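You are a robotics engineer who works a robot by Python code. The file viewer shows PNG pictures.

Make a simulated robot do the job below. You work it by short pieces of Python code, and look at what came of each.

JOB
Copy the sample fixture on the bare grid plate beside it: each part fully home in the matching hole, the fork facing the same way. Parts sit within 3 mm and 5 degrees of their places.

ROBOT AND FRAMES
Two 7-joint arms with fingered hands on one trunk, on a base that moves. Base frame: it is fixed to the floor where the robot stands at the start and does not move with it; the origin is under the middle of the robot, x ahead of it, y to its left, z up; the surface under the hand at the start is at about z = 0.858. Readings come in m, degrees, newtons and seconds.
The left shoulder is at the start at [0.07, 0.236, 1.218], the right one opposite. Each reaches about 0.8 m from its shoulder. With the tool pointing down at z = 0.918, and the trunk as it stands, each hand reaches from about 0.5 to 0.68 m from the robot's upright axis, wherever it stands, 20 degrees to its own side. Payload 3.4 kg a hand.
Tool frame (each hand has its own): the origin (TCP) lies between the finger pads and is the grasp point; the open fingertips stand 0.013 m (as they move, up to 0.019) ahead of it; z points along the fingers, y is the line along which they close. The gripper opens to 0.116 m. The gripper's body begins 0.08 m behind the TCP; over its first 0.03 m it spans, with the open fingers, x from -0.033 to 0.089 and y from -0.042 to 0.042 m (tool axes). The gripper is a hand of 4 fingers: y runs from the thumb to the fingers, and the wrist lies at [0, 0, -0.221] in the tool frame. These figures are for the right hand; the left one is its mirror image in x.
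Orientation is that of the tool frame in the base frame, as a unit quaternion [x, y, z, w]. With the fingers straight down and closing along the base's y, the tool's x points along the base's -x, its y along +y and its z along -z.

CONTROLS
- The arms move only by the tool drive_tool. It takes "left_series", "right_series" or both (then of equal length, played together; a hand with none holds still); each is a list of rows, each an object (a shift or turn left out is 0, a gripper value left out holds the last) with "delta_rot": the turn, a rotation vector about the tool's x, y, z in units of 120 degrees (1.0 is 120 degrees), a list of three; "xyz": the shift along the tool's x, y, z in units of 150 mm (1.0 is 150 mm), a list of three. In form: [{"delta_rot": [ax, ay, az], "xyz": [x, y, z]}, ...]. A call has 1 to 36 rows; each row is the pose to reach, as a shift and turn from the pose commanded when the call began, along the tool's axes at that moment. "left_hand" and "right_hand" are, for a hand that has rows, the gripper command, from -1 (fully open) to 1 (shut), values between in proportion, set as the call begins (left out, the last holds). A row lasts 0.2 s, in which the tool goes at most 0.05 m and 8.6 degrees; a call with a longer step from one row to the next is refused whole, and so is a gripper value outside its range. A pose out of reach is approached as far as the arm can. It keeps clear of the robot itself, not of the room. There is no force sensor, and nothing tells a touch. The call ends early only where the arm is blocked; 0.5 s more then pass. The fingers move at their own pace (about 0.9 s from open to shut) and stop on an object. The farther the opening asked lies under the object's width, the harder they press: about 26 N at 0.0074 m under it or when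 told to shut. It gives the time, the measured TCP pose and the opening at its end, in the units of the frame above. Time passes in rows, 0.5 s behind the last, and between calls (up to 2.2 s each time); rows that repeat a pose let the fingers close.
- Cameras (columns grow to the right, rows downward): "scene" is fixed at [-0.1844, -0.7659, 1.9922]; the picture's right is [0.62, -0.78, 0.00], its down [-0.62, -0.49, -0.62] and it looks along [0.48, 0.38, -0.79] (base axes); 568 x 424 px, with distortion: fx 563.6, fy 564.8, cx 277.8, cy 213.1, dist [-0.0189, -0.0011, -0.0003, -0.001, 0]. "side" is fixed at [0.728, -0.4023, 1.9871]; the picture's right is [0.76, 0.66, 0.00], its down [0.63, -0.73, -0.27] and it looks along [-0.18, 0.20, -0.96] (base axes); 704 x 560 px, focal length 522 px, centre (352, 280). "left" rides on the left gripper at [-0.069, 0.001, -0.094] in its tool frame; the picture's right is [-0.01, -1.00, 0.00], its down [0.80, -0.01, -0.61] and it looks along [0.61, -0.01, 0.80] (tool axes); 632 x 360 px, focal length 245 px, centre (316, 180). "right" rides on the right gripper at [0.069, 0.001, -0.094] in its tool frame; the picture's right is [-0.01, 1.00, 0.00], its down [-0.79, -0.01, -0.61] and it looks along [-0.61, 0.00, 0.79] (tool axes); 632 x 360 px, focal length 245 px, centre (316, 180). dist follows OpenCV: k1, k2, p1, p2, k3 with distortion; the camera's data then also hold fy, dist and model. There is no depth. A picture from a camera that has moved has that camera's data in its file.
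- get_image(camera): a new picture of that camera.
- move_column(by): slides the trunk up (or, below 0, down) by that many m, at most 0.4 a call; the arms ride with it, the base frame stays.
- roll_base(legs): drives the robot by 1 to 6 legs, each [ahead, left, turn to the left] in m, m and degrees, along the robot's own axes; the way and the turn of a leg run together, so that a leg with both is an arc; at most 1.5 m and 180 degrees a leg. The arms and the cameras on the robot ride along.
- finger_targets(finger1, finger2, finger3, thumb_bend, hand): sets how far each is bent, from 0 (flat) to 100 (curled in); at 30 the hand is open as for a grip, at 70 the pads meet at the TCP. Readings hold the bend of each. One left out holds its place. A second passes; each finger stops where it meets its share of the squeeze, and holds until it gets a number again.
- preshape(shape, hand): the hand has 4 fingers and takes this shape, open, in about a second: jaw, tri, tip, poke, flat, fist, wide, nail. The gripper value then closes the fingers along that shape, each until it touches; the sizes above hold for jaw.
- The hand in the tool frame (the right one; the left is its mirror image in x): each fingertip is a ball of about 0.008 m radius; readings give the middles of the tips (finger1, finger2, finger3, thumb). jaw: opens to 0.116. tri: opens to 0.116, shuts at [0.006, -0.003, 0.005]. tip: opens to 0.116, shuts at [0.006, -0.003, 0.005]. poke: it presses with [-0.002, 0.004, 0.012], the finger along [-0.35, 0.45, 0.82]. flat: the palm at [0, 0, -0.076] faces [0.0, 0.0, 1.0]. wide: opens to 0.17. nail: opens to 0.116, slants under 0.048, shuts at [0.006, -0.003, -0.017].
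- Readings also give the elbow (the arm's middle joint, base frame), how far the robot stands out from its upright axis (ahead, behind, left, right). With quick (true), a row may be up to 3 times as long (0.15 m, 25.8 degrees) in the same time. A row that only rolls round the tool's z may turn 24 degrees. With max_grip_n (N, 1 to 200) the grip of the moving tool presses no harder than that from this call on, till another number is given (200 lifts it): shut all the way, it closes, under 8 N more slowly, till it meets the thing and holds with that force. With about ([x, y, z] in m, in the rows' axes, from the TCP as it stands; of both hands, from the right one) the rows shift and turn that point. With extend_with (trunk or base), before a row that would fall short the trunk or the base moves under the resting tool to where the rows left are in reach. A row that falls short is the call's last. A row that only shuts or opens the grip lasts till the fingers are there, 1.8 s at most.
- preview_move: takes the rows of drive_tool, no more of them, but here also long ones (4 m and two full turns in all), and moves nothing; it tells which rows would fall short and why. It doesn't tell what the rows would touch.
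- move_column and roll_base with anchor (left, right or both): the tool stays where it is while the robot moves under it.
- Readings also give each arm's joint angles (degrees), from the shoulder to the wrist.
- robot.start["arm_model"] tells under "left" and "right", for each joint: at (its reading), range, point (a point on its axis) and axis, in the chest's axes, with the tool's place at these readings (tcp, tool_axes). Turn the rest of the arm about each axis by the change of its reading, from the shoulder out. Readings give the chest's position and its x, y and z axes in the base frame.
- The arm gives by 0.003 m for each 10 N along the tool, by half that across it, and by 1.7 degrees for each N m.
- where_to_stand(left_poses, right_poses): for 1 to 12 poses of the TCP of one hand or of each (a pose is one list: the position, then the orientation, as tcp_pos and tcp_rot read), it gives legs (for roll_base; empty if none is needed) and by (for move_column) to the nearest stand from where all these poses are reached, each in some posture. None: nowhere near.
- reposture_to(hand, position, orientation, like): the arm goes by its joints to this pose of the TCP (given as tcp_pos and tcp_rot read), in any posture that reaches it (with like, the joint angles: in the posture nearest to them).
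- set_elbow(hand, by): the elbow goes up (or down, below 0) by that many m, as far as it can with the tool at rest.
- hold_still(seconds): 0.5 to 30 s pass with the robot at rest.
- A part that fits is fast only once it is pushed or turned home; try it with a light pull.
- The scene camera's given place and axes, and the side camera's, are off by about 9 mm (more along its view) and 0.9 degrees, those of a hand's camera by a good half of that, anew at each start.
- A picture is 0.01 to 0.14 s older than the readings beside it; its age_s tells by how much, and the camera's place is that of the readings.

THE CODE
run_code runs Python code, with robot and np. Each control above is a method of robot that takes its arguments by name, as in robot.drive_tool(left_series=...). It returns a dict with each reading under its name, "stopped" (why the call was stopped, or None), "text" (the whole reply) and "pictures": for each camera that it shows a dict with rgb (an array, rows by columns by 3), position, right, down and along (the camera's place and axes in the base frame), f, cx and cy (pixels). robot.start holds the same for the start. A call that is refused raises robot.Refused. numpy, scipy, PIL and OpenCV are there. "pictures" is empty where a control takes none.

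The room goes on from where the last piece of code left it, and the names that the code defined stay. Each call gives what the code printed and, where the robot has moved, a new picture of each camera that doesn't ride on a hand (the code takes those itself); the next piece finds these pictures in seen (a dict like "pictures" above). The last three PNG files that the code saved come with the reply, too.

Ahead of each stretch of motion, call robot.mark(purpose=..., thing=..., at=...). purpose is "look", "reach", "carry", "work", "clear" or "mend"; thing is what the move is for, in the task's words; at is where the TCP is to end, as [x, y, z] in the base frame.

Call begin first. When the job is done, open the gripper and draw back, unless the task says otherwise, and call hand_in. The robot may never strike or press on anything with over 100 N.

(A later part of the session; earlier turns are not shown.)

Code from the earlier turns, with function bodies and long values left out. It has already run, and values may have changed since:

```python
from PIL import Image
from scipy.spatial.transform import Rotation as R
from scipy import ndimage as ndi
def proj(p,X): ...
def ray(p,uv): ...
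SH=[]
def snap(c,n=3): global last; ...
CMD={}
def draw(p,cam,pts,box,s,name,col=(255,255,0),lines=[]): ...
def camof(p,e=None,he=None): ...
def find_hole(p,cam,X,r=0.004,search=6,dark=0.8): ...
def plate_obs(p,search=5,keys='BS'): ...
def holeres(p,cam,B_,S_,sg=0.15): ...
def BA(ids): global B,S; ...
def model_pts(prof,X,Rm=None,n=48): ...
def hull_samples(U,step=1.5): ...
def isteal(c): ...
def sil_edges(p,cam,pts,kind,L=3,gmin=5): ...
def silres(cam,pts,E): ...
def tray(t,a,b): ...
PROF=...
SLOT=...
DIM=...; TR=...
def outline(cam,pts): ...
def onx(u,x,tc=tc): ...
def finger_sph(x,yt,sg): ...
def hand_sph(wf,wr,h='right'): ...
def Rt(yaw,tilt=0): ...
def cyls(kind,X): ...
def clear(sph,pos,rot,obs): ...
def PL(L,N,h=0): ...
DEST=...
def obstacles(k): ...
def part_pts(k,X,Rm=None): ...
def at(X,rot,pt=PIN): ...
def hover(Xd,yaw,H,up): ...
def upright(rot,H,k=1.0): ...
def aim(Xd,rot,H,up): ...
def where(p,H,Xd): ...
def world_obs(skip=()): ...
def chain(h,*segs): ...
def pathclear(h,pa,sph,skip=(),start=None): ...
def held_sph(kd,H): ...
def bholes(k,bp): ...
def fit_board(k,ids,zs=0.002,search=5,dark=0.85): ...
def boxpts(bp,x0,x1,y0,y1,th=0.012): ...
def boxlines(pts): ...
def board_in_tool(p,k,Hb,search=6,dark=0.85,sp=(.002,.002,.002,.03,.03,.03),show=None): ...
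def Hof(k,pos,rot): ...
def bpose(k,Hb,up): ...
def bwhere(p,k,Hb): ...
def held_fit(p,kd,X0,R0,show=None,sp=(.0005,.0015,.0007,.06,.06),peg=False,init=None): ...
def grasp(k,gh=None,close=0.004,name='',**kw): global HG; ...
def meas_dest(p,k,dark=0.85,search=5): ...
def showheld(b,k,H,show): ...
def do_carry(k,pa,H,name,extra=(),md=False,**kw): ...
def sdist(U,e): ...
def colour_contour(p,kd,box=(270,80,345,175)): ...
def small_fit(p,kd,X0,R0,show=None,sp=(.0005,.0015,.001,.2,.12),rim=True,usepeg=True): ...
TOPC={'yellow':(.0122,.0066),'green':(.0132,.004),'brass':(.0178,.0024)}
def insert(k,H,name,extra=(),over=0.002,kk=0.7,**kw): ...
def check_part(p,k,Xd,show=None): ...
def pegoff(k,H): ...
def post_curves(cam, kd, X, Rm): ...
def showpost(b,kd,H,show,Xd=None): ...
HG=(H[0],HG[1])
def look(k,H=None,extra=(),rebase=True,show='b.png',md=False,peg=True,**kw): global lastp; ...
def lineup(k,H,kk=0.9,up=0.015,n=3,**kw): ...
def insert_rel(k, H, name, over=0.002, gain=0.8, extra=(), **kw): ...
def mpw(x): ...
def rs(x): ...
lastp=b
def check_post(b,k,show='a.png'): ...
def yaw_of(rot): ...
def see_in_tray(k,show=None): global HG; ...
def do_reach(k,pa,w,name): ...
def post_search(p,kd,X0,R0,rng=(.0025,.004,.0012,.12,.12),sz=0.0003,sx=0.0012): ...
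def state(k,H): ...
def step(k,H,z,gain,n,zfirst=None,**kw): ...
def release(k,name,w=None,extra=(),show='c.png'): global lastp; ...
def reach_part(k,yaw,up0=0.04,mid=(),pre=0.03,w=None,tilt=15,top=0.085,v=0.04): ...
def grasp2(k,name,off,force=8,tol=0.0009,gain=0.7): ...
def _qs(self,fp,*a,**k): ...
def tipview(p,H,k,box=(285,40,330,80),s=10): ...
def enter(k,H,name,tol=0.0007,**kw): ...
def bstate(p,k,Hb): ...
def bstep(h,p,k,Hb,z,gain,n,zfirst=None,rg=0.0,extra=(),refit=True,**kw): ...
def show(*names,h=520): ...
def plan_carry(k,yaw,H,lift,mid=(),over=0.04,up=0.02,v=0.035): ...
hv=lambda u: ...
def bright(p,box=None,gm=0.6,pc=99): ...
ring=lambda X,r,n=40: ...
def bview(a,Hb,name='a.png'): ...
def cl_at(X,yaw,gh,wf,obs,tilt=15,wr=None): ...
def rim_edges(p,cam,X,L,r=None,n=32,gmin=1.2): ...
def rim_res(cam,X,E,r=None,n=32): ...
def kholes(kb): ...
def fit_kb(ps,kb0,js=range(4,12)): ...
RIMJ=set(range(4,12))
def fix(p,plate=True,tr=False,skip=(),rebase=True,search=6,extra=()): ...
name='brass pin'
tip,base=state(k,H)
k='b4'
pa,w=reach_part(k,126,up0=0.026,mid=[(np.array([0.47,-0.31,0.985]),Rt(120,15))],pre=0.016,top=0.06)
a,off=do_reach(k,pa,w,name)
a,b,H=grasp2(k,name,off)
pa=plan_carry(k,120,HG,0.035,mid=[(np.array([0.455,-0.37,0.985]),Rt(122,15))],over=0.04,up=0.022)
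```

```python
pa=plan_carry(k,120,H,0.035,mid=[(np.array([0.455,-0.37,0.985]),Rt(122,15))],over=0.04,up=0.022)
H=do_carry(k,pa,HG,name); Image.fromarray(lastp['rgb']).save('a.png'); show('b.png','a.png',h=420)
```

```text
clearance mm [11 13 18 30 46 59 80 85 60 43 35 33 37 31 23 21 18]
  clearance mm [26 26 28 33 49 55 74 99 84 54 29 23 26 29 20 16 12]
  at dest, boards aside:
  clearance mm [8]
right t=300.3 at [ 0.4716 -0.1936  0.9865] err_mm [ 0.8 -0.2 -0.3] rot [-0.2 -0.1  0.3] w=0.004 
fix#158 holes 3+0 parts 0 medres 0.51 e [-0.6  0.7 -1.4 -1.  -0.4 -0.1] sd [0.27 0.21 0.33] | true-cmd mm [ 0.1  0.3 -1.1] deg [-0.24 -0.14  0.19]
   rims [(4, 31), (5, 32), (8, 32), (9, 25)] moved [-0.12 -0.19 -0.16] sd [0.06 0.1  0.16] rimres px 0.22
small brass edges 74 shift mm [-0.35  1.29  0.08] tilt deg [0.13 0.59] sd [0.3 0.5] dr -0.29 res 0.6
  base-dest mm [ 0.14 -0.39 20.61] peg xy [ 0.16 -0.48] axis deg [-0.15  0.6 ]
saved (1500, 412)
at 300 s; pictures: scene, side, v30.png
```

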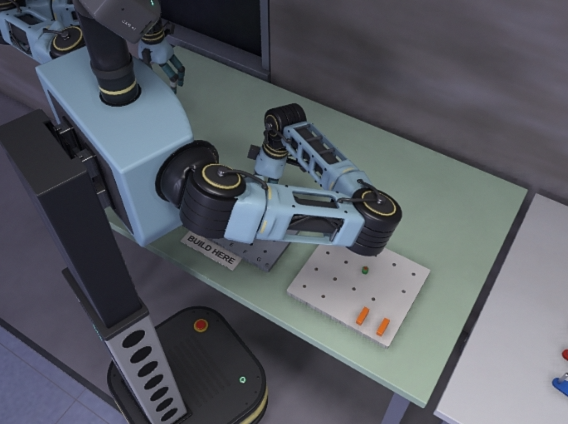

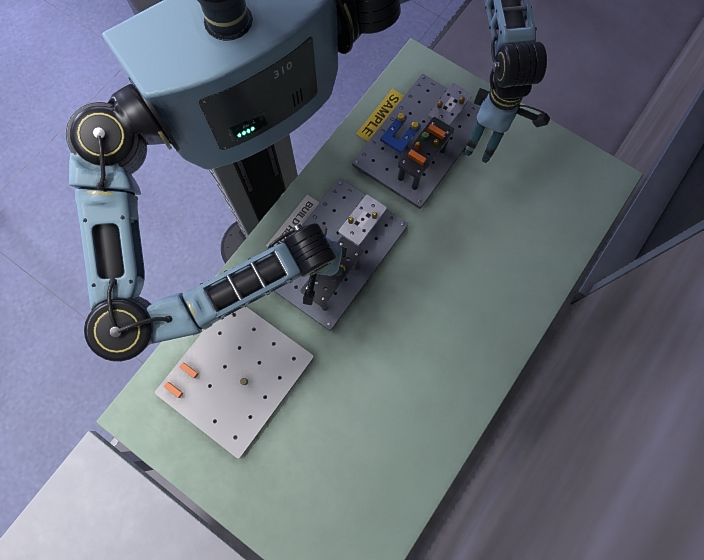

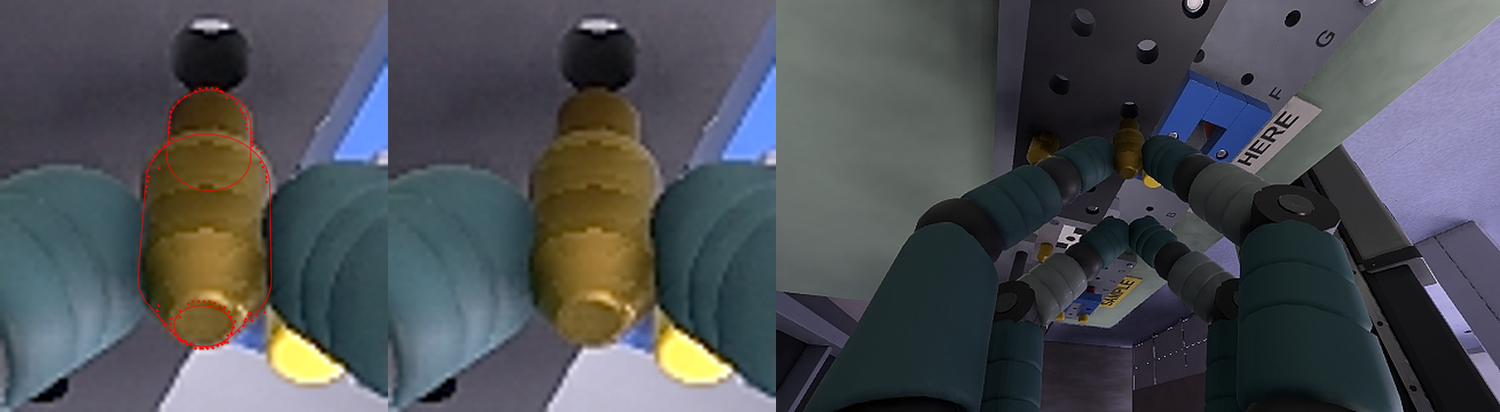

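```python
H,ok=enter(k,H,name); print(ok)
show('b.png','c.png',h=400)
```

```text
right t=301.3 at [ 0.471  -0.1941  0.9811] err_mm [ 0.4 -1.2  1.7] rot [0.  0.1 0.1] w=0.004 
fix#159 holes 3+0 parts 0 medres 0.19 e [-0.4  0.4 -0.4 -0.5  0.  -0.2] sd [0.26 0.2  0.31] | true-cmd mm [-0.4 -0.4  1.4] deg [0.   0.06 0.02]
   rims [(4, 32), (5, 32), (7, 16), (8, 31), (9, 20)] moved [-0.13 -0.07  0.02] sd [0.06 0.08 0.13] rimres px 0.21
small brass edges 74 shift mm [-0.23  1.22 -0.13] tilt deg [0.06 0.73] sd [0.3 0.5] dr -0.28 res 0.67
  base-dest mm [-0.54 -0.28 15.68] peg xy [-0.5  -0.37] axis deg [-0.25  0.65]
right t=302.4 at [ 0.4702 -0.1944  0.9737] err_mm [-0.7 -1.8  2.7] rot [0.  0.1 0.1] w=0.004 
fix#160 holes 2+0 parts 0 medres 0.35 e [ 0.8  0.2 -1.   0.5 -1.1  0.4] sd [0.33 0.23 0.43] | true-cmd mm [-0.6 -1.2  2. ] deg [ 0.   -0.    0.06]
   rims [(4, 32), (5, 32), (7, 32), (8, 32), (11, 11)] moved [-0.29  0.04 -0.4 ] sd [0.05 0.07 0.1 ] rimres px 0.17
small brass edges 66 shift mm [-0.25  1.18 -0.06] tilt deg [-2.39  2.27] sd [0.4 0.9] dr -0.33 res 0.58
  base-dest mm [-0.   -0.82  7.48] peg xy [ 0.44 -0.93] axis deg [-3.17  0.79]
False
saved (1500, 398)
at 302 s; pictures: scene, side, v31.png
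```

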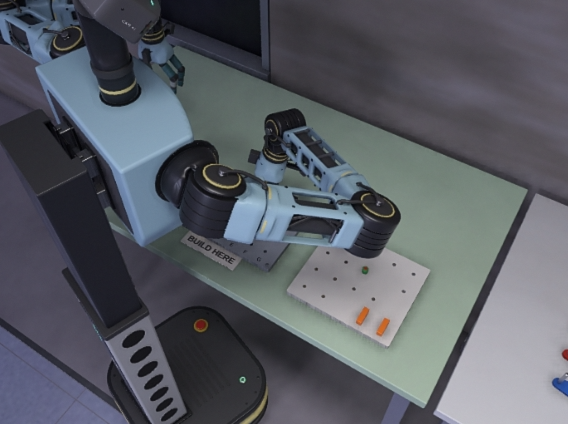

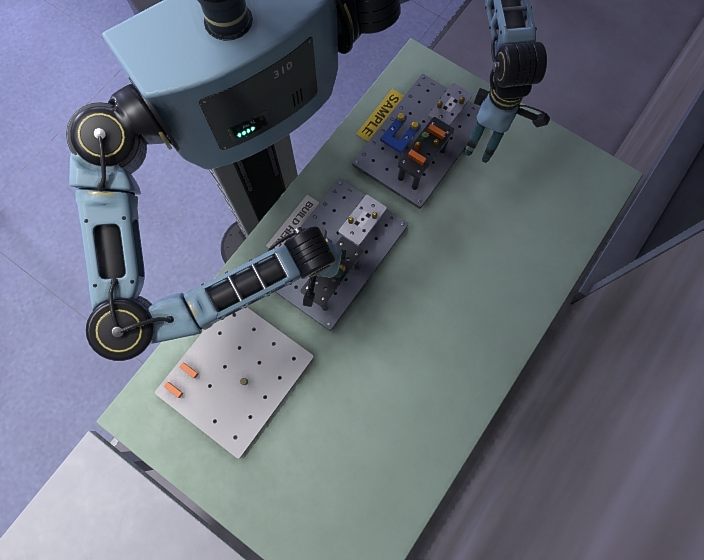

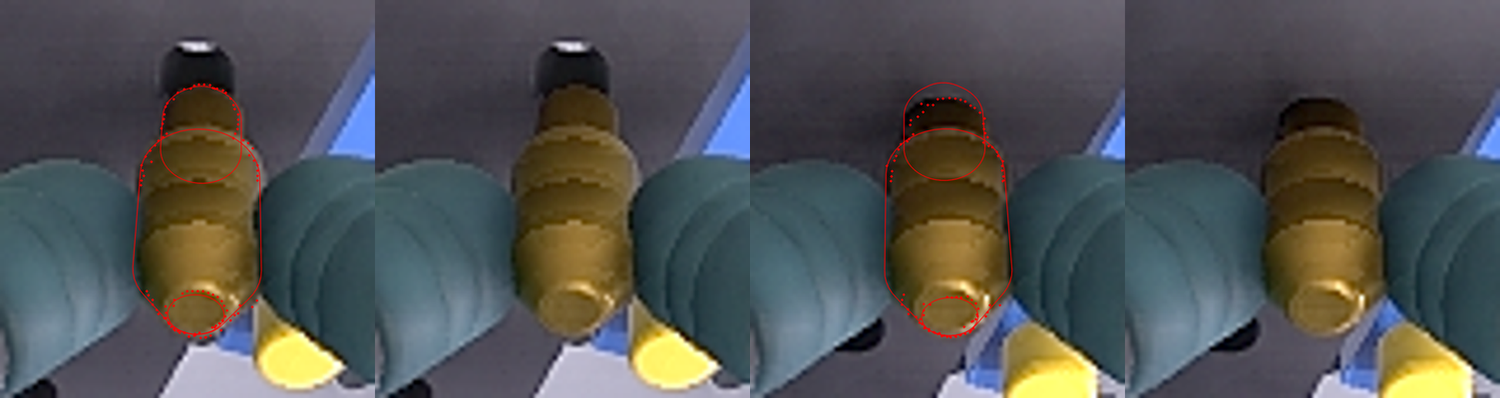

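```python
CMD['right']=(CMD['right'][0]+[0.0006,0.0002,0],CMD['right'][1])
H=step(k,H,0.0006,0.4,3,peg=False,show='b.png')
tip,base=state(k,H)
if base[2]<0.0018:
    RIMJ.discard(9); print(release(k,name,w=0.023))
show('b.png','c.png',h=400)
```

```text
right t=303.4 at [ 0.4705 -0.1926  0.9648] err_mm [-0.8 -0.5  0.7] rot [0.  0.1 0.1] w=0.004 
fix#161 holes 2+0 parts 0 medres 0.28 e [ 0.   0.8 -0.4  0.7 -0.2 -0.1] sd [0.32 0.22 0.41] | true-cmd mm [-1.1 -0.1  1.1] deg [0.05 0.06 0.02]
   rims [(4, 31), (5, 31), (7, 30), (8, 32), (11, 19)] moved [-0.22  0.01 -0.19] sd [0.04 0.06 0.09] rimres px 0.15
small brass edges 61 shift mm [-0.56  1.36 -0.03] tilt deg [1.33 0.07] sd [0.5 0.7] dr -0.12 res 0.54
  base-dest mm [-0.78  0.54 -0.03] peg xy [-0.94  0.43] axis deg [1.19 0.72]
right t=304.9 at [ 0.4704 -0.1925  0.9644] err_mm [-0.9 -0.4  0.3] rot [0.  0.1 0.1] w=0.0236 
fix#162 holes 4+0 parts 0 medres 0.46 e [-0.1  1.  -0.8 -1.2 -0.5  0.2] sd [0.24 0.17 0.29] | true-cmd mm [-1.4  0.2  0.4] deg [-0.07  0.02  0.04]
   rims [(4, 31), (5, 31), (6, 13), (7, 14), (8, 29), (11, 32)] moved [-0.01 -0.14  0.15] sd [0.04 0.06 0.09] rimres px 0.17
small brass edges 65 shift mm [-0.33  0.23  1.27] tilt deg [-0.32 -0.93] sd [0.4 0.6] dr -0.05 res 0.44
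  base-dest mm [-0.06 -0.26  1.27] peg xy [-0.09 -0.12] axis deg [ 0.19 -0.97]
[-0.0001 -0.0003  0.0013]
saved (1500, 398)
at 305 s; pictures: scene, side, v32.png
```

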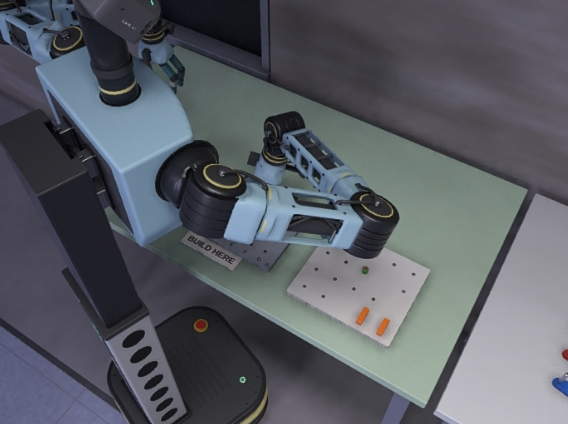

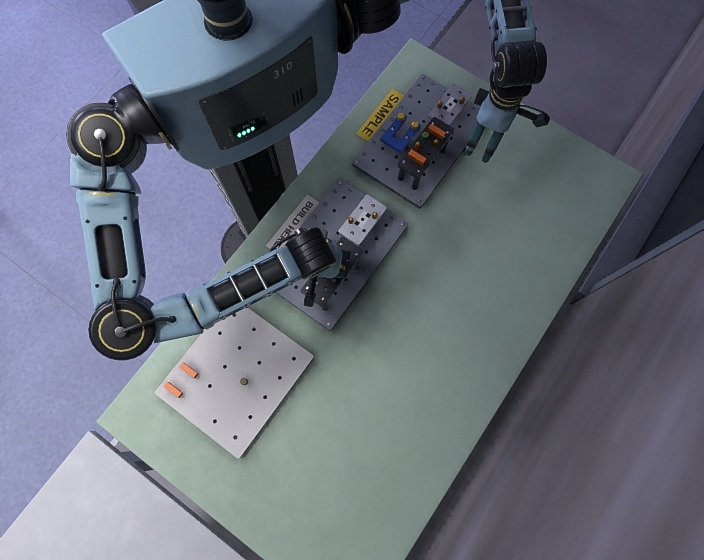

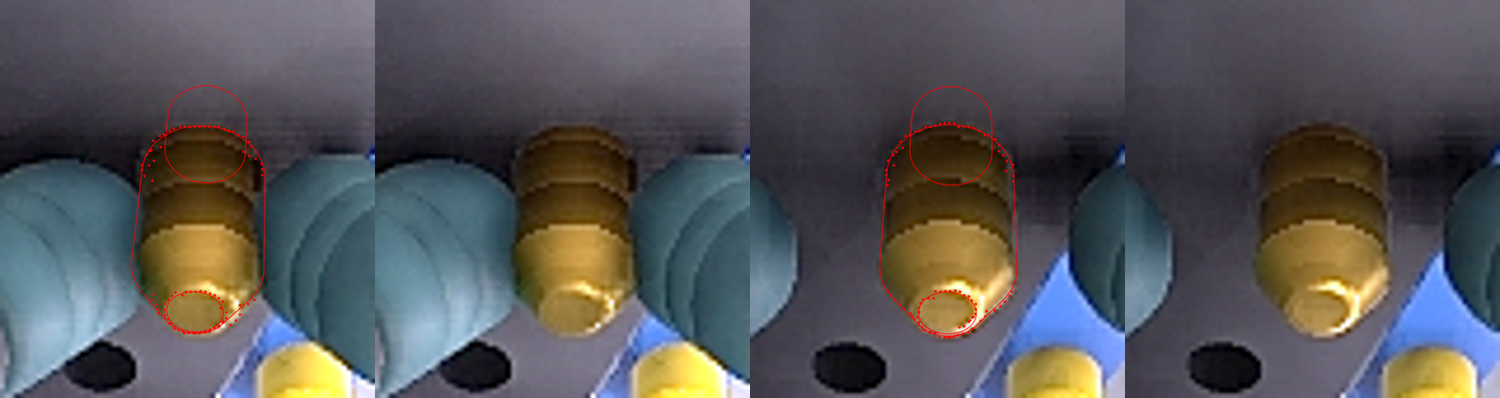

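```python
k='g'; name='green part'
pa,w=reach_part(k,141,up0=0.026,mid=[(np.array([0.475,-0.32,0.985]),Rt(130,15))],pre=0.016,top=0.06)
print(len(pa)); a,off=do_reach(k,pa,w,name); 
Image.fromarray(a['rgb']).save('a.png'); show('b.png','a.png',h=560)
```

```text
clearance mm [  4   7  13  17  24  32  48  75 105  83  76  68  66  63  54]
14
right t=308.2 at [ 0.4853 -0.4745  0.8989] err_mm [ 0.2 -2.3  0.4] rot [0.1 0.2 0.1] w=0.0257 
fix#163 holes 0+5 parts 1 medres 0.15 e [-0.4  1.4 -0.8  0.2 -0.1 -0.9] sd [0.1  0.11 0.13] | true-cmd mm [-0.9 -1.  -0.5] deg [ 0.15  0.11 -0.02]
  part-pinch mm [  1.27   1.49 -15.4 ] tool frame [ 4.08 -1.95 14.85]
saved (1431, 560)
at 308 s; pictures: scene, side, v33.png
```

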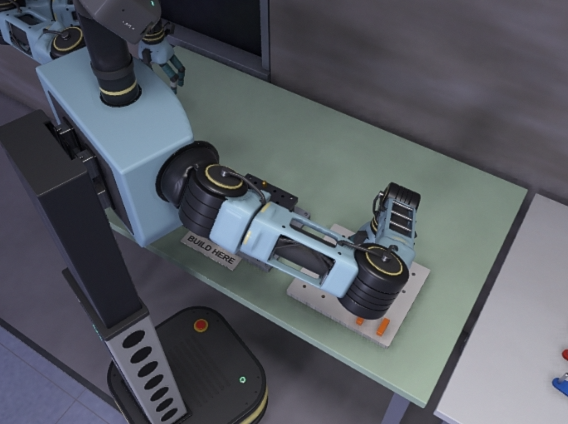

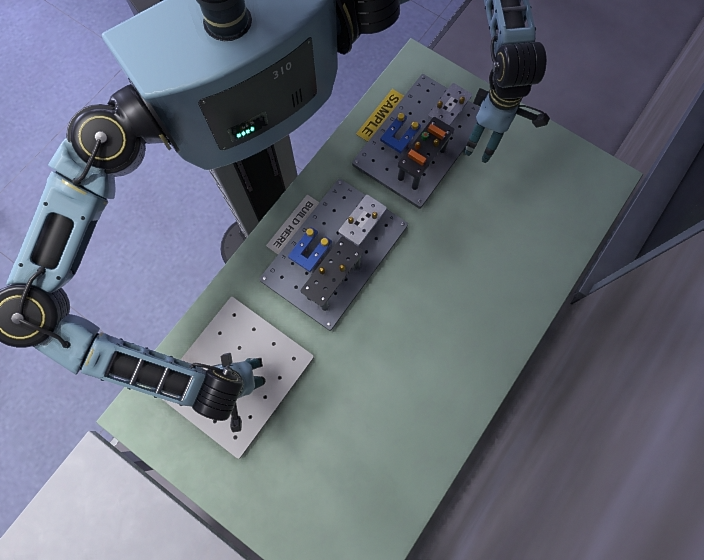

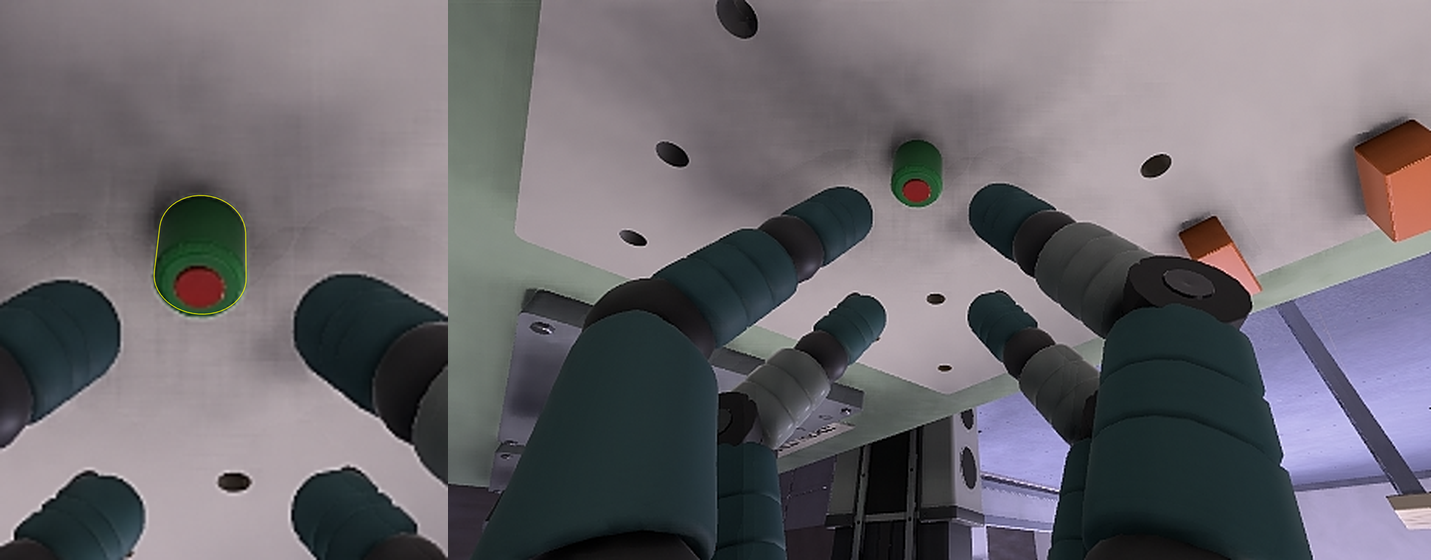

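```python
Xg=tray(TR,*SLOT['g'][1:])
def redblob(p,u0):
    g=p['rgb'].astype(float); m=((g[...,0]-g[...,1])/(g.sum(2)+15)>0.12); lab,n=ndi.label(m)
    l=lab[int(u0[1])-3:int(u0[1])+4,int(u0[0])-3:int(u0[0])+4]; l=np.bincount(l[l>0]).argmax(); ys,xs=np.nonzero(lab==l); return np.array([xs.mean(),ys.mean()]),len(xs)
for i in (163,154,155,156):
    p=SH[i]; c=camof(p)
    try:
        u,n=redblob(p,proj(c,Xg+[0,0,0.013])[0]); d=ray(c,u)[0] if np.ndim(ray(c,u))>1 else ray(c,u)
        t=np.linalg.lstsq(d[:2,None],(Xg-c['position'])[:2],rcond=None)[0][0]; Q=c['position']+t*d; print(i,u,n,((Q-Xg)*1000).round(2))
    except Exception as e: print(i,e)
p=SH[163]; c=camof(p)
draw(bright(p,(275,80,330,140)),c,[],(275,80,330,140),12,'a.png',lines=[ring(Xg+[0,0,z],r) for z,r in PROF['green'](DIM['green'])]+[ring(Xg+[0,0,.0132],.004)])
draw(bright(p,(275,80,330,140)),c,[],(275,80,330,140),12,'b.png')
p=SH[155]; c=camof(p); u=proj(c,Xg+[0,0,.006])[0].astype(int); bx=(u[0]-30,u[1]-30,u[0]+30,u[1]+30)
draw(bright(p,bx),c,[],bx,12,'c.png',lines=[ring(Xg+[0,0,z],r) for z,r in PROF['green'](DIM['green'])]+[ring(Xg+[0,0,.0132],.004)])
show('a.png','b.png','c.png',h=520)
```

```text
163 [300.6635 122.0577] 208 [ 0.03  0.03 14.04]
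154 [158.6558 153.2468] 154 [ 0.08 -0.01 14.24]
155 [142.375  168.9688] 32 [ 2.78 -0.41 13.7 ]
156 [142.0333 169.1667] 30 [ 2.86 -0.42 13.59]
saved (1472, 520)
at 308 s; pictures: v34.png
```

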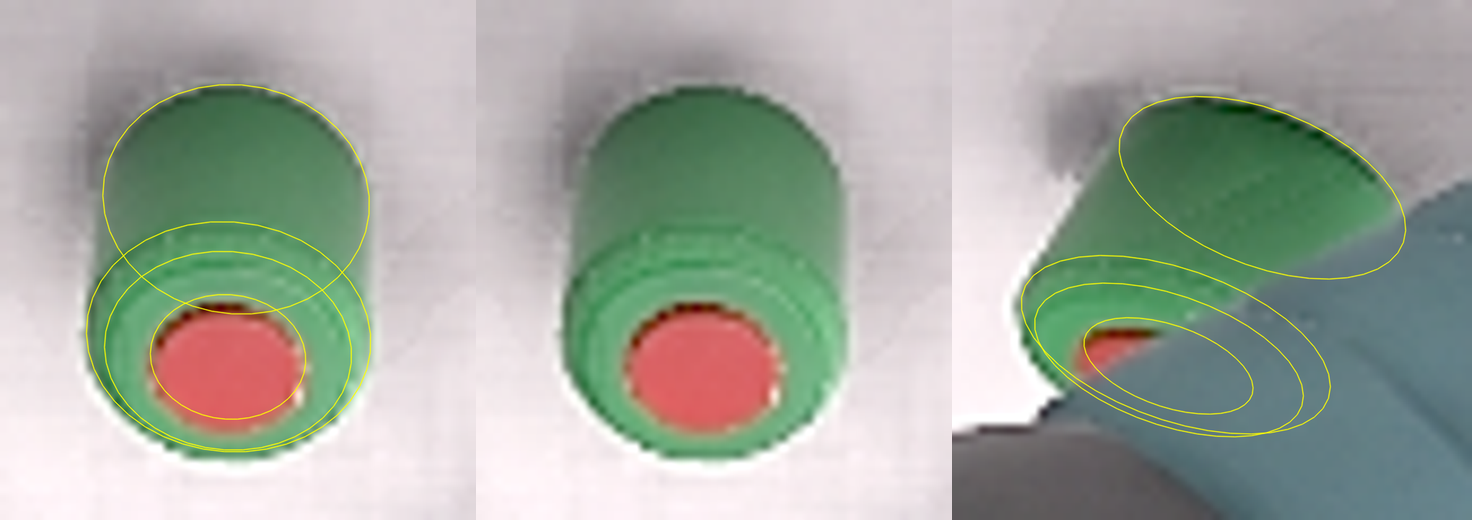

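```python
DIM['green']=np.array([0.0074,0.0138]); PROF['green']=lambda d:[(0,d[0]),(d[1]-0.0018,d[0]),(d[1],d[0]-0.0014)]; TOPC['green']=(0.0142,0.0041)
a,off=see_in_tray(k)
a,b,H=grasp2(k,name,off)
show('a.png',h=500)
```

```text
fix#164 holes 0+5 parts 1 medres 0.15 e [-0.4  1.4 -0.8  0.3 -0.1 -0.9] sd [0.1  0.11 0.12] | true-cmd mm [-0.9 -1.1 -0.5] deg [ 0.16  0.11 -0.02]
  part-pinch mm [  1.27   1.51 -15.4 ] tool frame [ 4.07 -1.95 14.85]
right t=309.4 at [ 0.4857 -0.4735  0.8824] err_mm [-0.3 -2.4 -0.7] rot [0.1 0.2 0.1] w=0.0257 
fix#165 holes 0+7 parts 1 medres 0.19 e [-0.5  1.3  0.  -0.6  0.  -0.7] sd [0.06 0.08 0.1 ] | true-cmd mm [-0.7 -1.1  0. ] deg [0.1  0.15 0.03]
  part-pinch mm [ 0.19  0.45 -0.58] tool frame [ 0.02 -0.47  0.6 ]
right t=310.7 at [ 0.486  -0.4733  0.8825] err_mm [ 0.  -2.2 -0.6] rot [ 0.2 -0.1  0.1] w=0.0071 
  tips [0.019, 0.0167, 0.0038] [0.0175, -0.0127, 0.0052]
small green edges 79 shift mm [0.32 1.03 0.13] tilt deg [-1.49 -2.45] sd [0.5 0.5] dr 0.14 res 0.28
saved (941, 500)
at 311 s; pictures: scene, side, v35.png
```

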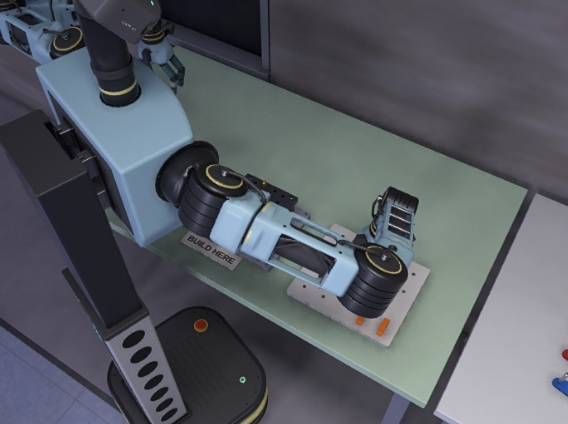

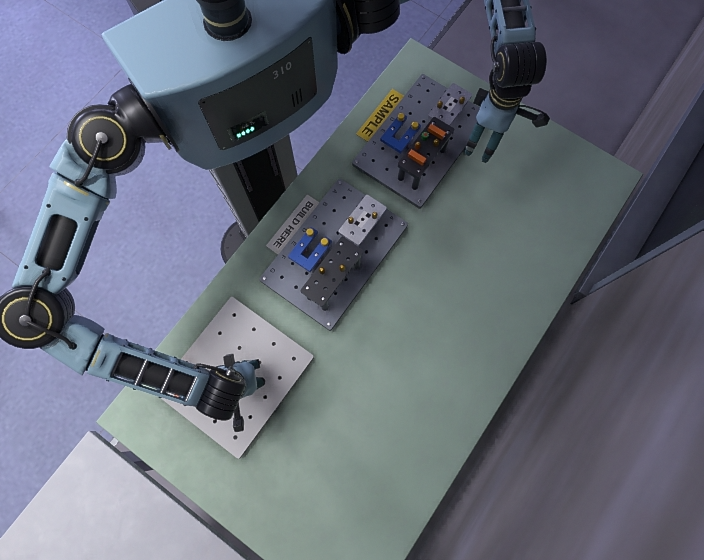

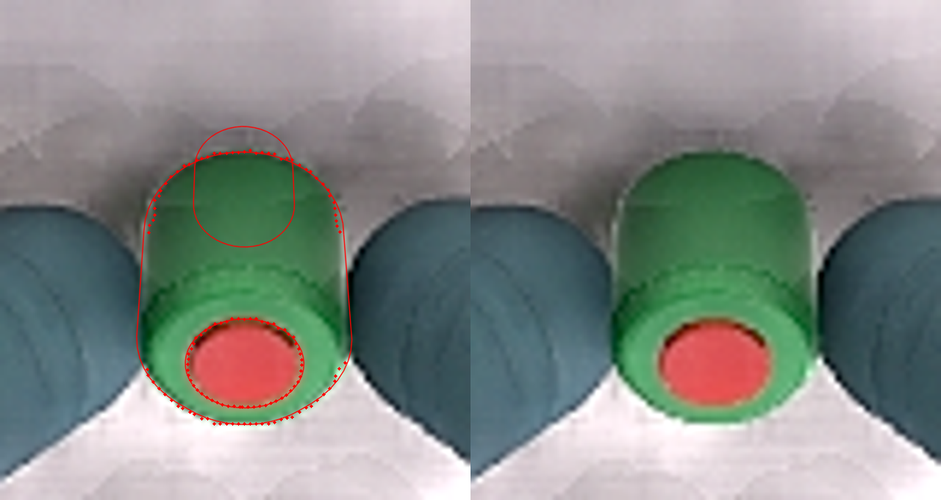

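```python
pa=plan_carry(k,141,H,0.035,mid=[(np.array([0.472,-0.33,0.995]),Rt(141,15))],over=0.045,up=0.022)
H=do_carry(k,pa,HG,name); Image.fromarray(lastp['rgb']).save('a.png'); show('b.png','a.png',h=420)
```

```text
clearance mm [ 59  65  72  85 105  86  66  53  39  37  25  25  27  18  15  12]
  clearance mm [ 91  91  92  99 121 119  91  65  37  27  19  14  19  20  16  12]
  at dest, boards aside:
  clearance mm [4]
right t=314.4 at [ 0.464  -0.1694  0.9882] err_mm [ 1.  -1.5  1.5] rot [0.1 0.1 0.1] w=0.0085 
fix#167 holes 5+0 parts 0 medres 0.49 e [-0.6  0.2 -1.1 -1.8  0.4 -0.2] sd [0.23 0.25 0.18] | true-cmd mm [-0.2 -1.   0.3] deg [-0.05  0.08  0.08]
   rims [(6, 32), (7, 12), (11, 25)] moved [-0.25 -0.4  -0.12] sd [0.08 0.11 0.15] rimres px 0.12
small green edges 78 shift mm [1.09 1.17 0.51] tilt deg [-0.4   1.57] sd [0.3 0.4] dr 0.05 res 0.37
  base-dest mm [-0.76 -1.51 22.51] peg xy [-0.54 -1.61] axis deg [-1.58  0.72]
saved (1500, 412)
at 314 s; pictures: scene, side, v36.png
```

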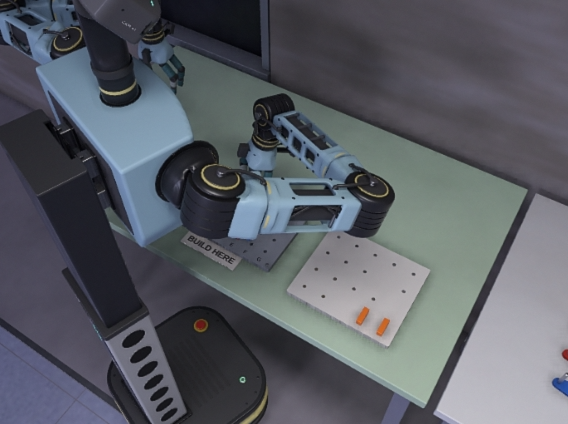

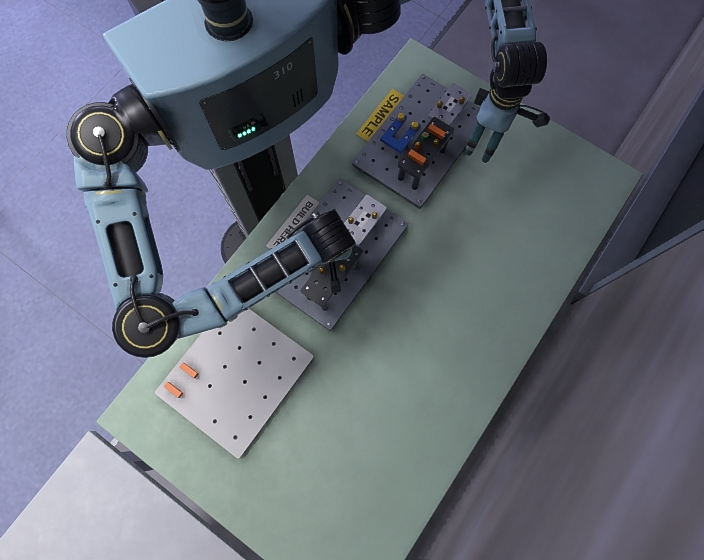

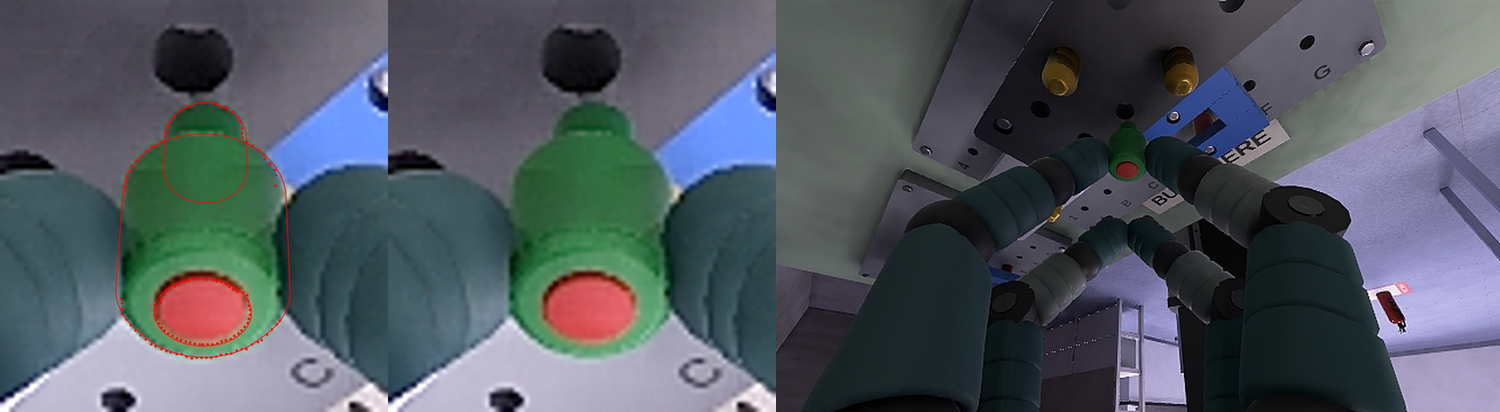

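```python
H,ok=enter(k,H,name); print(ok)
show('b.png','c.png',h=400)
```

```text
right t=315.5 at [ 0.4639 -0.1684  0.9785] err_mm [ 0.9 -0.5 -0.4] rot [ 0.   0.1 -0. ] w=0.0085 
fix#168 holes 5+0 parts 0 medres 0.56 e [-0.6  0.7 -0.5 -0.7  0.3 -0. ] sd [0.22 0.24 0.18] | true-cmd mm [-0.4  0.3 -1. ] deg [-0.03  0.06 -0.05]
   rims [(6, 32), (11, 19)] moved [-0.07 -0.1   0.05] sd [0.08 0.11 0.14] rimres px 0.17
small green edges 84 shift mm [0.91 1.17 0.71] tilt deg [-0.38  1.85] sd [0.3 0.4] dr 0.02 res 0.43
  base-dest mm [-0.64 -0.06 13.71] peg xy [-0.4  -0.19] axis deg [-1.75  0.92]
right t=316.7 at [ 0.4645 -0.1679  0.9746] err_mm [ 1.2 -0.2  2.2] rot [ 0.   0.1 -0. ] w=0.0085 
fix#169 holes 5+0 parts 0 medres 0.49 e [-1.2  0.9 -1.1 -1.   0.2  1.1] sd [0.22 0.24 0.17] | true-cmd mm [-0.4  0.5  0.8] deg [-0.05  0.03 -0.02]
   rims [(6, 32)] moved [-0.1  -0.15 -0.01] sd [0.09 0.13 0.14] rimres px 0.17
small green edges 86 shift mm [0.36 1.16 1.08] tilt deg [-0.26 -2.6 ] sd [0.5 0.5] dr 0.14 res 0.35
  base-dest mm [-0.54  0.29  9.34] peg xy [-0.78  0.54] axis deg [ 1.76 -1.79]
False
saved (1500, 398)
at 317 s; pictures: scene, side, v37.png
```

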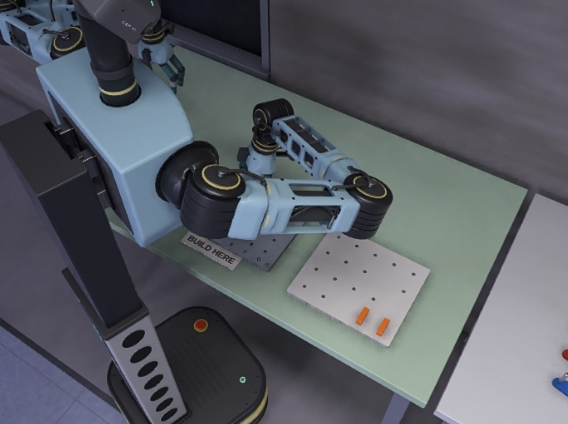

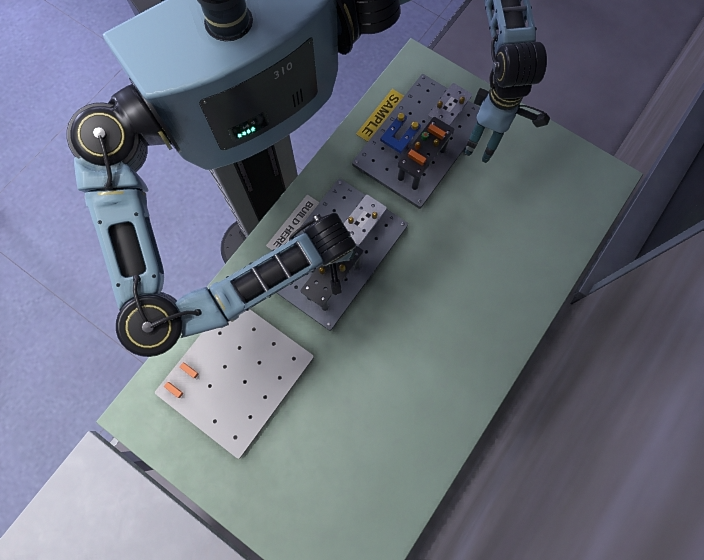

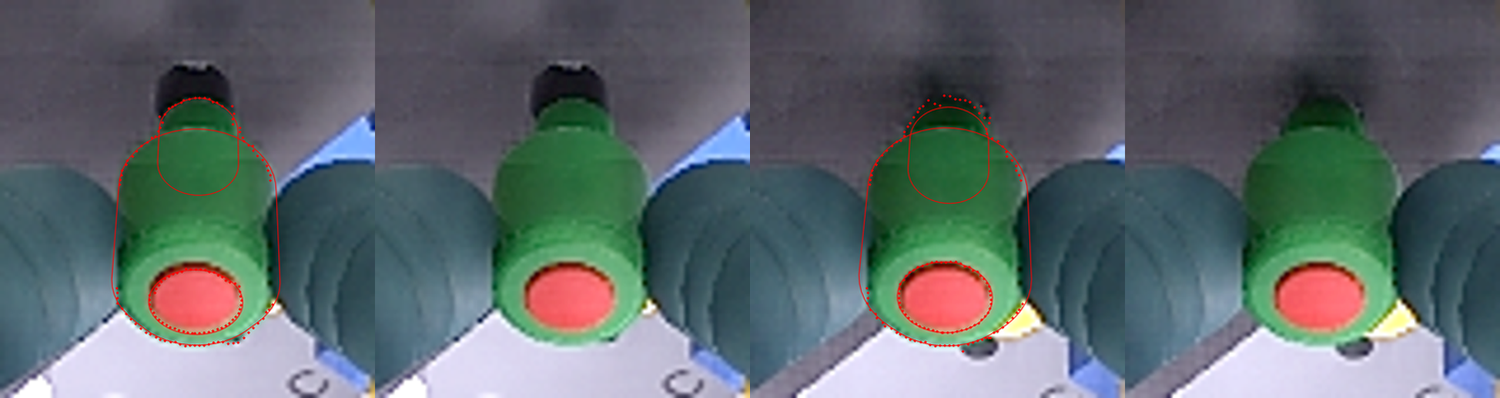

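```python
Hp=small_fit(SH[168],'green',*HG); Hn=small_fit(SH[169],'green',*HG); where(SH[169],Hp,DEST[k]); where(SH[169],Hn,DEST[k])
p=snap('right',n=8); p['e']=lastp['e']; c=camof(p); box=(285,90,330,130)
draw(bright(p,box,0.5),c,[],box,16,'a.png',lines=[ring(DEST[k],.0042)]); draw(bright(p,box,0.5),c,[],box,16,'b.png')
q=SH[168]; draw(bright(q,box,0.5),camof(q),[],box,16,'c.png',lines=[ring(DEST[k],.0042)])
show('c.png','a.png','b.png',h=440)
```

```text
small green edges 84 shift mm [0.91 1.17 0.71] tilt deg [-0.38  1.85] sd [0.3 0.4] dr 0.02 res 0.43
small green edges 86 shift mm [0.84 1.16 0.78] tilt deg [-0.34  1.96] sd [0.3 0.4] dr 0.04 res 0.43
  base-dest mm [-0.42  0.21  8.96] peg xy [-0.17  0.08] axis deg [-1.77  0.92]
  base-dest mm [-0.35  0.16  9.03] peg xy [-0.1   0.02] axis deg [-1.84  1.02]
saved (1485, 440)
at 317 s; pictures: v38.png
```

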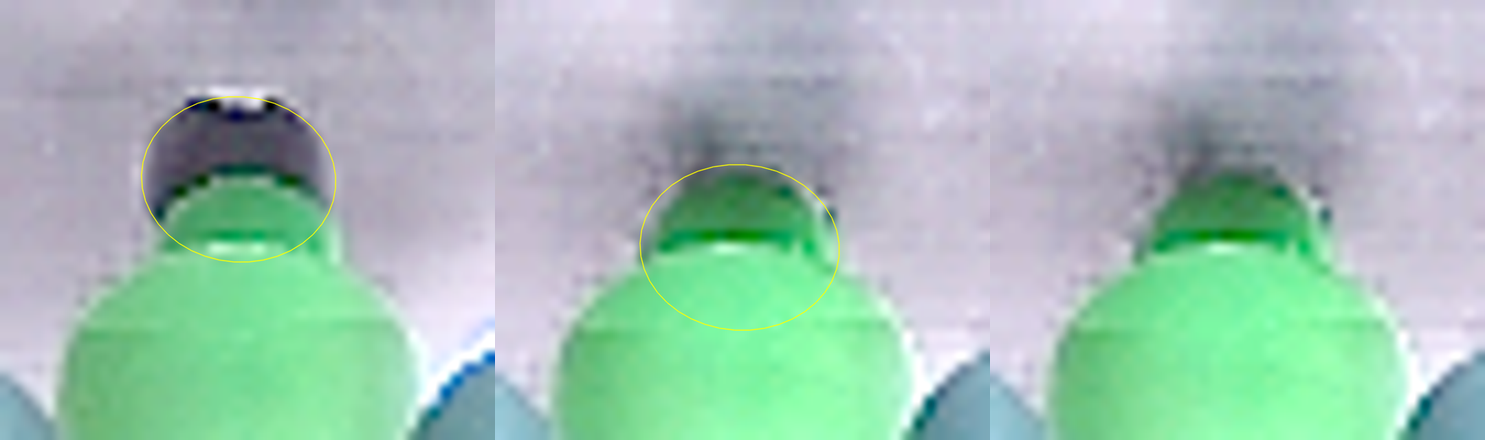

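```python
H=Hn; RIMJ.discard(11)
H=step(k,H,0.0045,0.3,2,peg=False,show='a.png')
tip,base=state(k,H)
if base[2]<0.007:
    H=step(k,H,0.0007,0.2,2,peg=False,show='b.png')
show('a.png','b.png',h=400)
```

```text
right t=317.4 at [ 0.4643 -0.166   0.9694] err_mm [1.  1.7 1.6] rot [ 0.   0.1 -0. ] w=0.0085 
fix#171 holes 4+0 parts 0 medres 0.59 e [-1.1  0.3 -1.1 -1.5  0.1  1.4] sd [0.23 0.24 0.23] | true-cmd mm [-0.2  1.7  0.8] deg [-0.09  0.02 -0.  ]
   rims [(6, 32)] moved [-0.1  -0.31 -0.13] sd [0.08 0.16 0.17] rimres px 0.13
small green edges 79 shift mm [0.29 1.26 1.01] tilt deg [0.89 0.05] sd [0.4 0.5] dr 0.16 res 0.23
  base-dest mm [-0.12  0.81  4.67] peg xy [-0.18  0.7 ] axis deg [0.43 0.76]
right t=318.3 at [ 0.4635 -0.1672  0.9651] err_mm [0.2 0.7 1.2] rot [ 0.   0.1 -0. ] w=0.0086 
fix#172 holes 4+0 parts 0 medres 0.50 e [-1.1  0.7 -0.8 -0.9  0.2  0.9] sd [0.22 0.22 0.23] | true-cmd mm [-0.7  1.1  0.5] deg [-0.04  0.03  0.  ]
   rims [(6, 32)] moved [-0.09 -0.14  0.03] sd [0.07 0.15 0.16] rimres px 0.1
small green edges 83 shift mm [0.75 1.05 0.76] tilt deg [1.07 3.03] sd [0.5 0.5] dr 0.13 res 0.36
  base-dest mm [-0.48  0.37  0.29] peg xy [-0.22 -0.01] axis deg [-1.79  2.78]
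saved (1500, 398)
at 318 s; pictures: scene, side, v39.png
```

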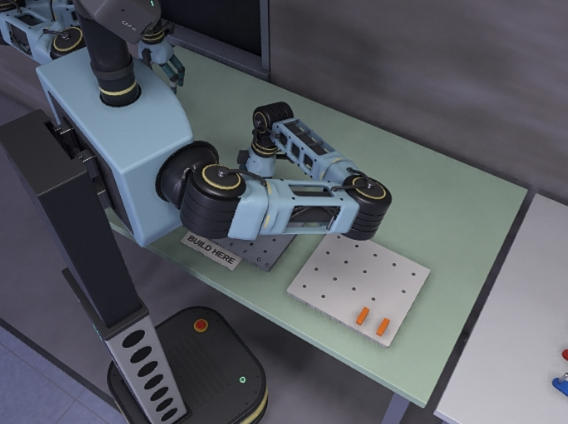

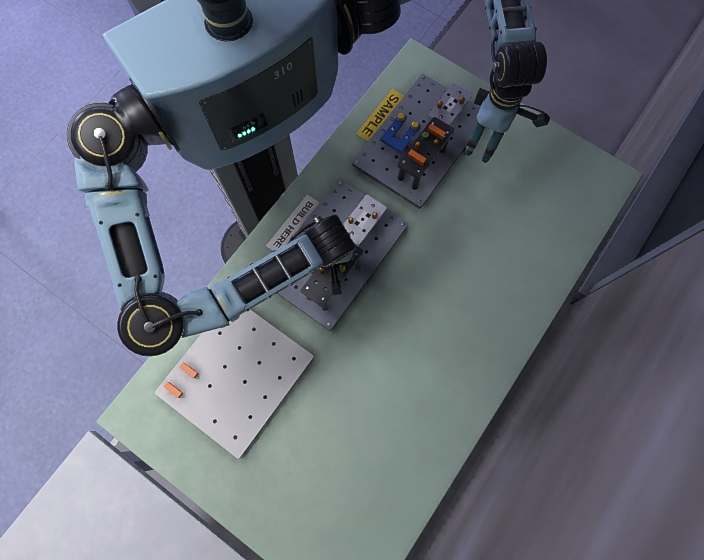

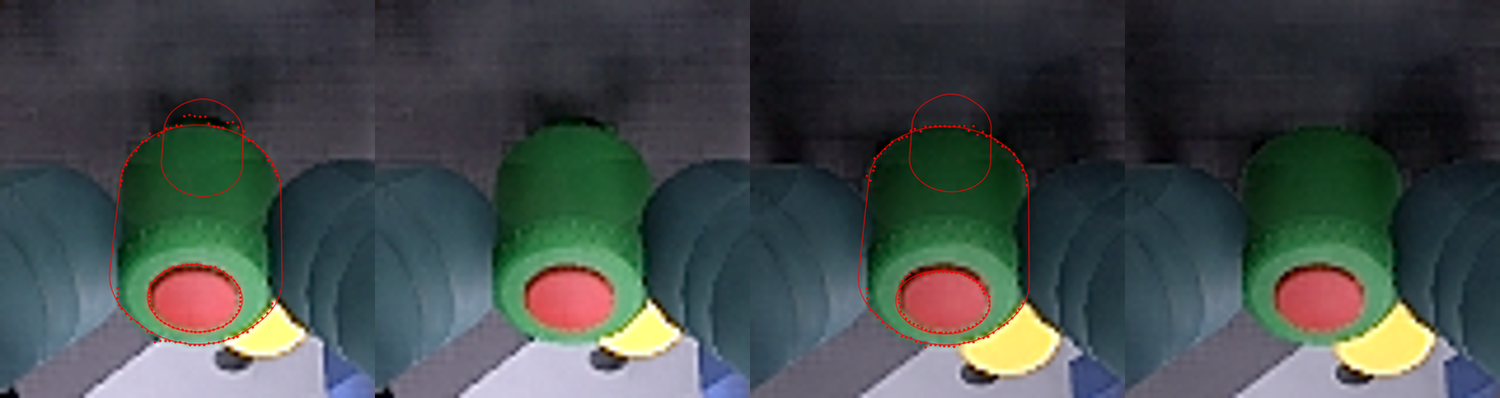

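```python
print(release(k,name,w=0.024))
def barpts(X,Rm,d):  # x along length, origin at base centre
    return X+Rm.apply(np.array([(x,y,z) for x in(-d[0]/2,d[0]/2) for y in(-d[1]/2,d[1]/2) for z in(0,d[2])]))
EDG=[(i,j) for i in range(8) for j in range(i+1,8) if bin(i^j).count('1')==1]
barlines=lambda P:[P[[i,j]] for i,j in EDG]
RB0=R.from_euler('z',TR[3]); OD=np.array([.042,.012,.014])
ims=[]
for i,b_ in((154,3),(155,3),(163,4),(146,3)):
    p=SH[i]; c=camof(p); P=barpts(tray(TR,0,b_),RB0,OD); u=proj(c,P); m=u.mean(0).astype(int); bx=(m[0]-65,m[1]-65,m[0]+65,m[1]+65)
    ims.append(Image.fromarray(draw(p,c,[],bx,5,None,lines=barlines(P)))); print(i,m)
show(*ims[:3],h=600); show('c.png',h=400)
```

```text
right t=319.8 at [ 0.4635 -0.1673  0.9648] err_mm [0.2 0.6 0.9] rot [ 0.   0.1 -0. ] w=0.0236 
fix#173 holes 3+0 parts 0 medres 0.50 e [-1.   0.6 -0.7 -0.9  0.2  0.5] sd [0.24 0.23 0.25] | true-cmd mm [-0.8  0.8  0.5] deg [-0.05  0.02 -0.03]
   rims [(6, 25)] moved [-0.28 -0.23 -0.11] sd [0.08 0.17 0.18] rimres px 0.11
small green edges 82 shift mm [ 0.51 -0.49 -0.3 ] tilt deg [-0.75  2.48] sd [0.5 0.5] dr 0.06 res 0.42
  base-dest mm [ 0.26  0.57 -0.29] peg xy [0.6  0.43] axis deg [-2.4   0.98]
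[ 0.0003  0.0006 -0.0003]
154 [389 155]
155 [398 172]
163 [613 117]
146 [483  36]
saved (1500, 500)
saved (752, 400)
at 320 s; pictures: scene, side, v40.png, v41.png
```

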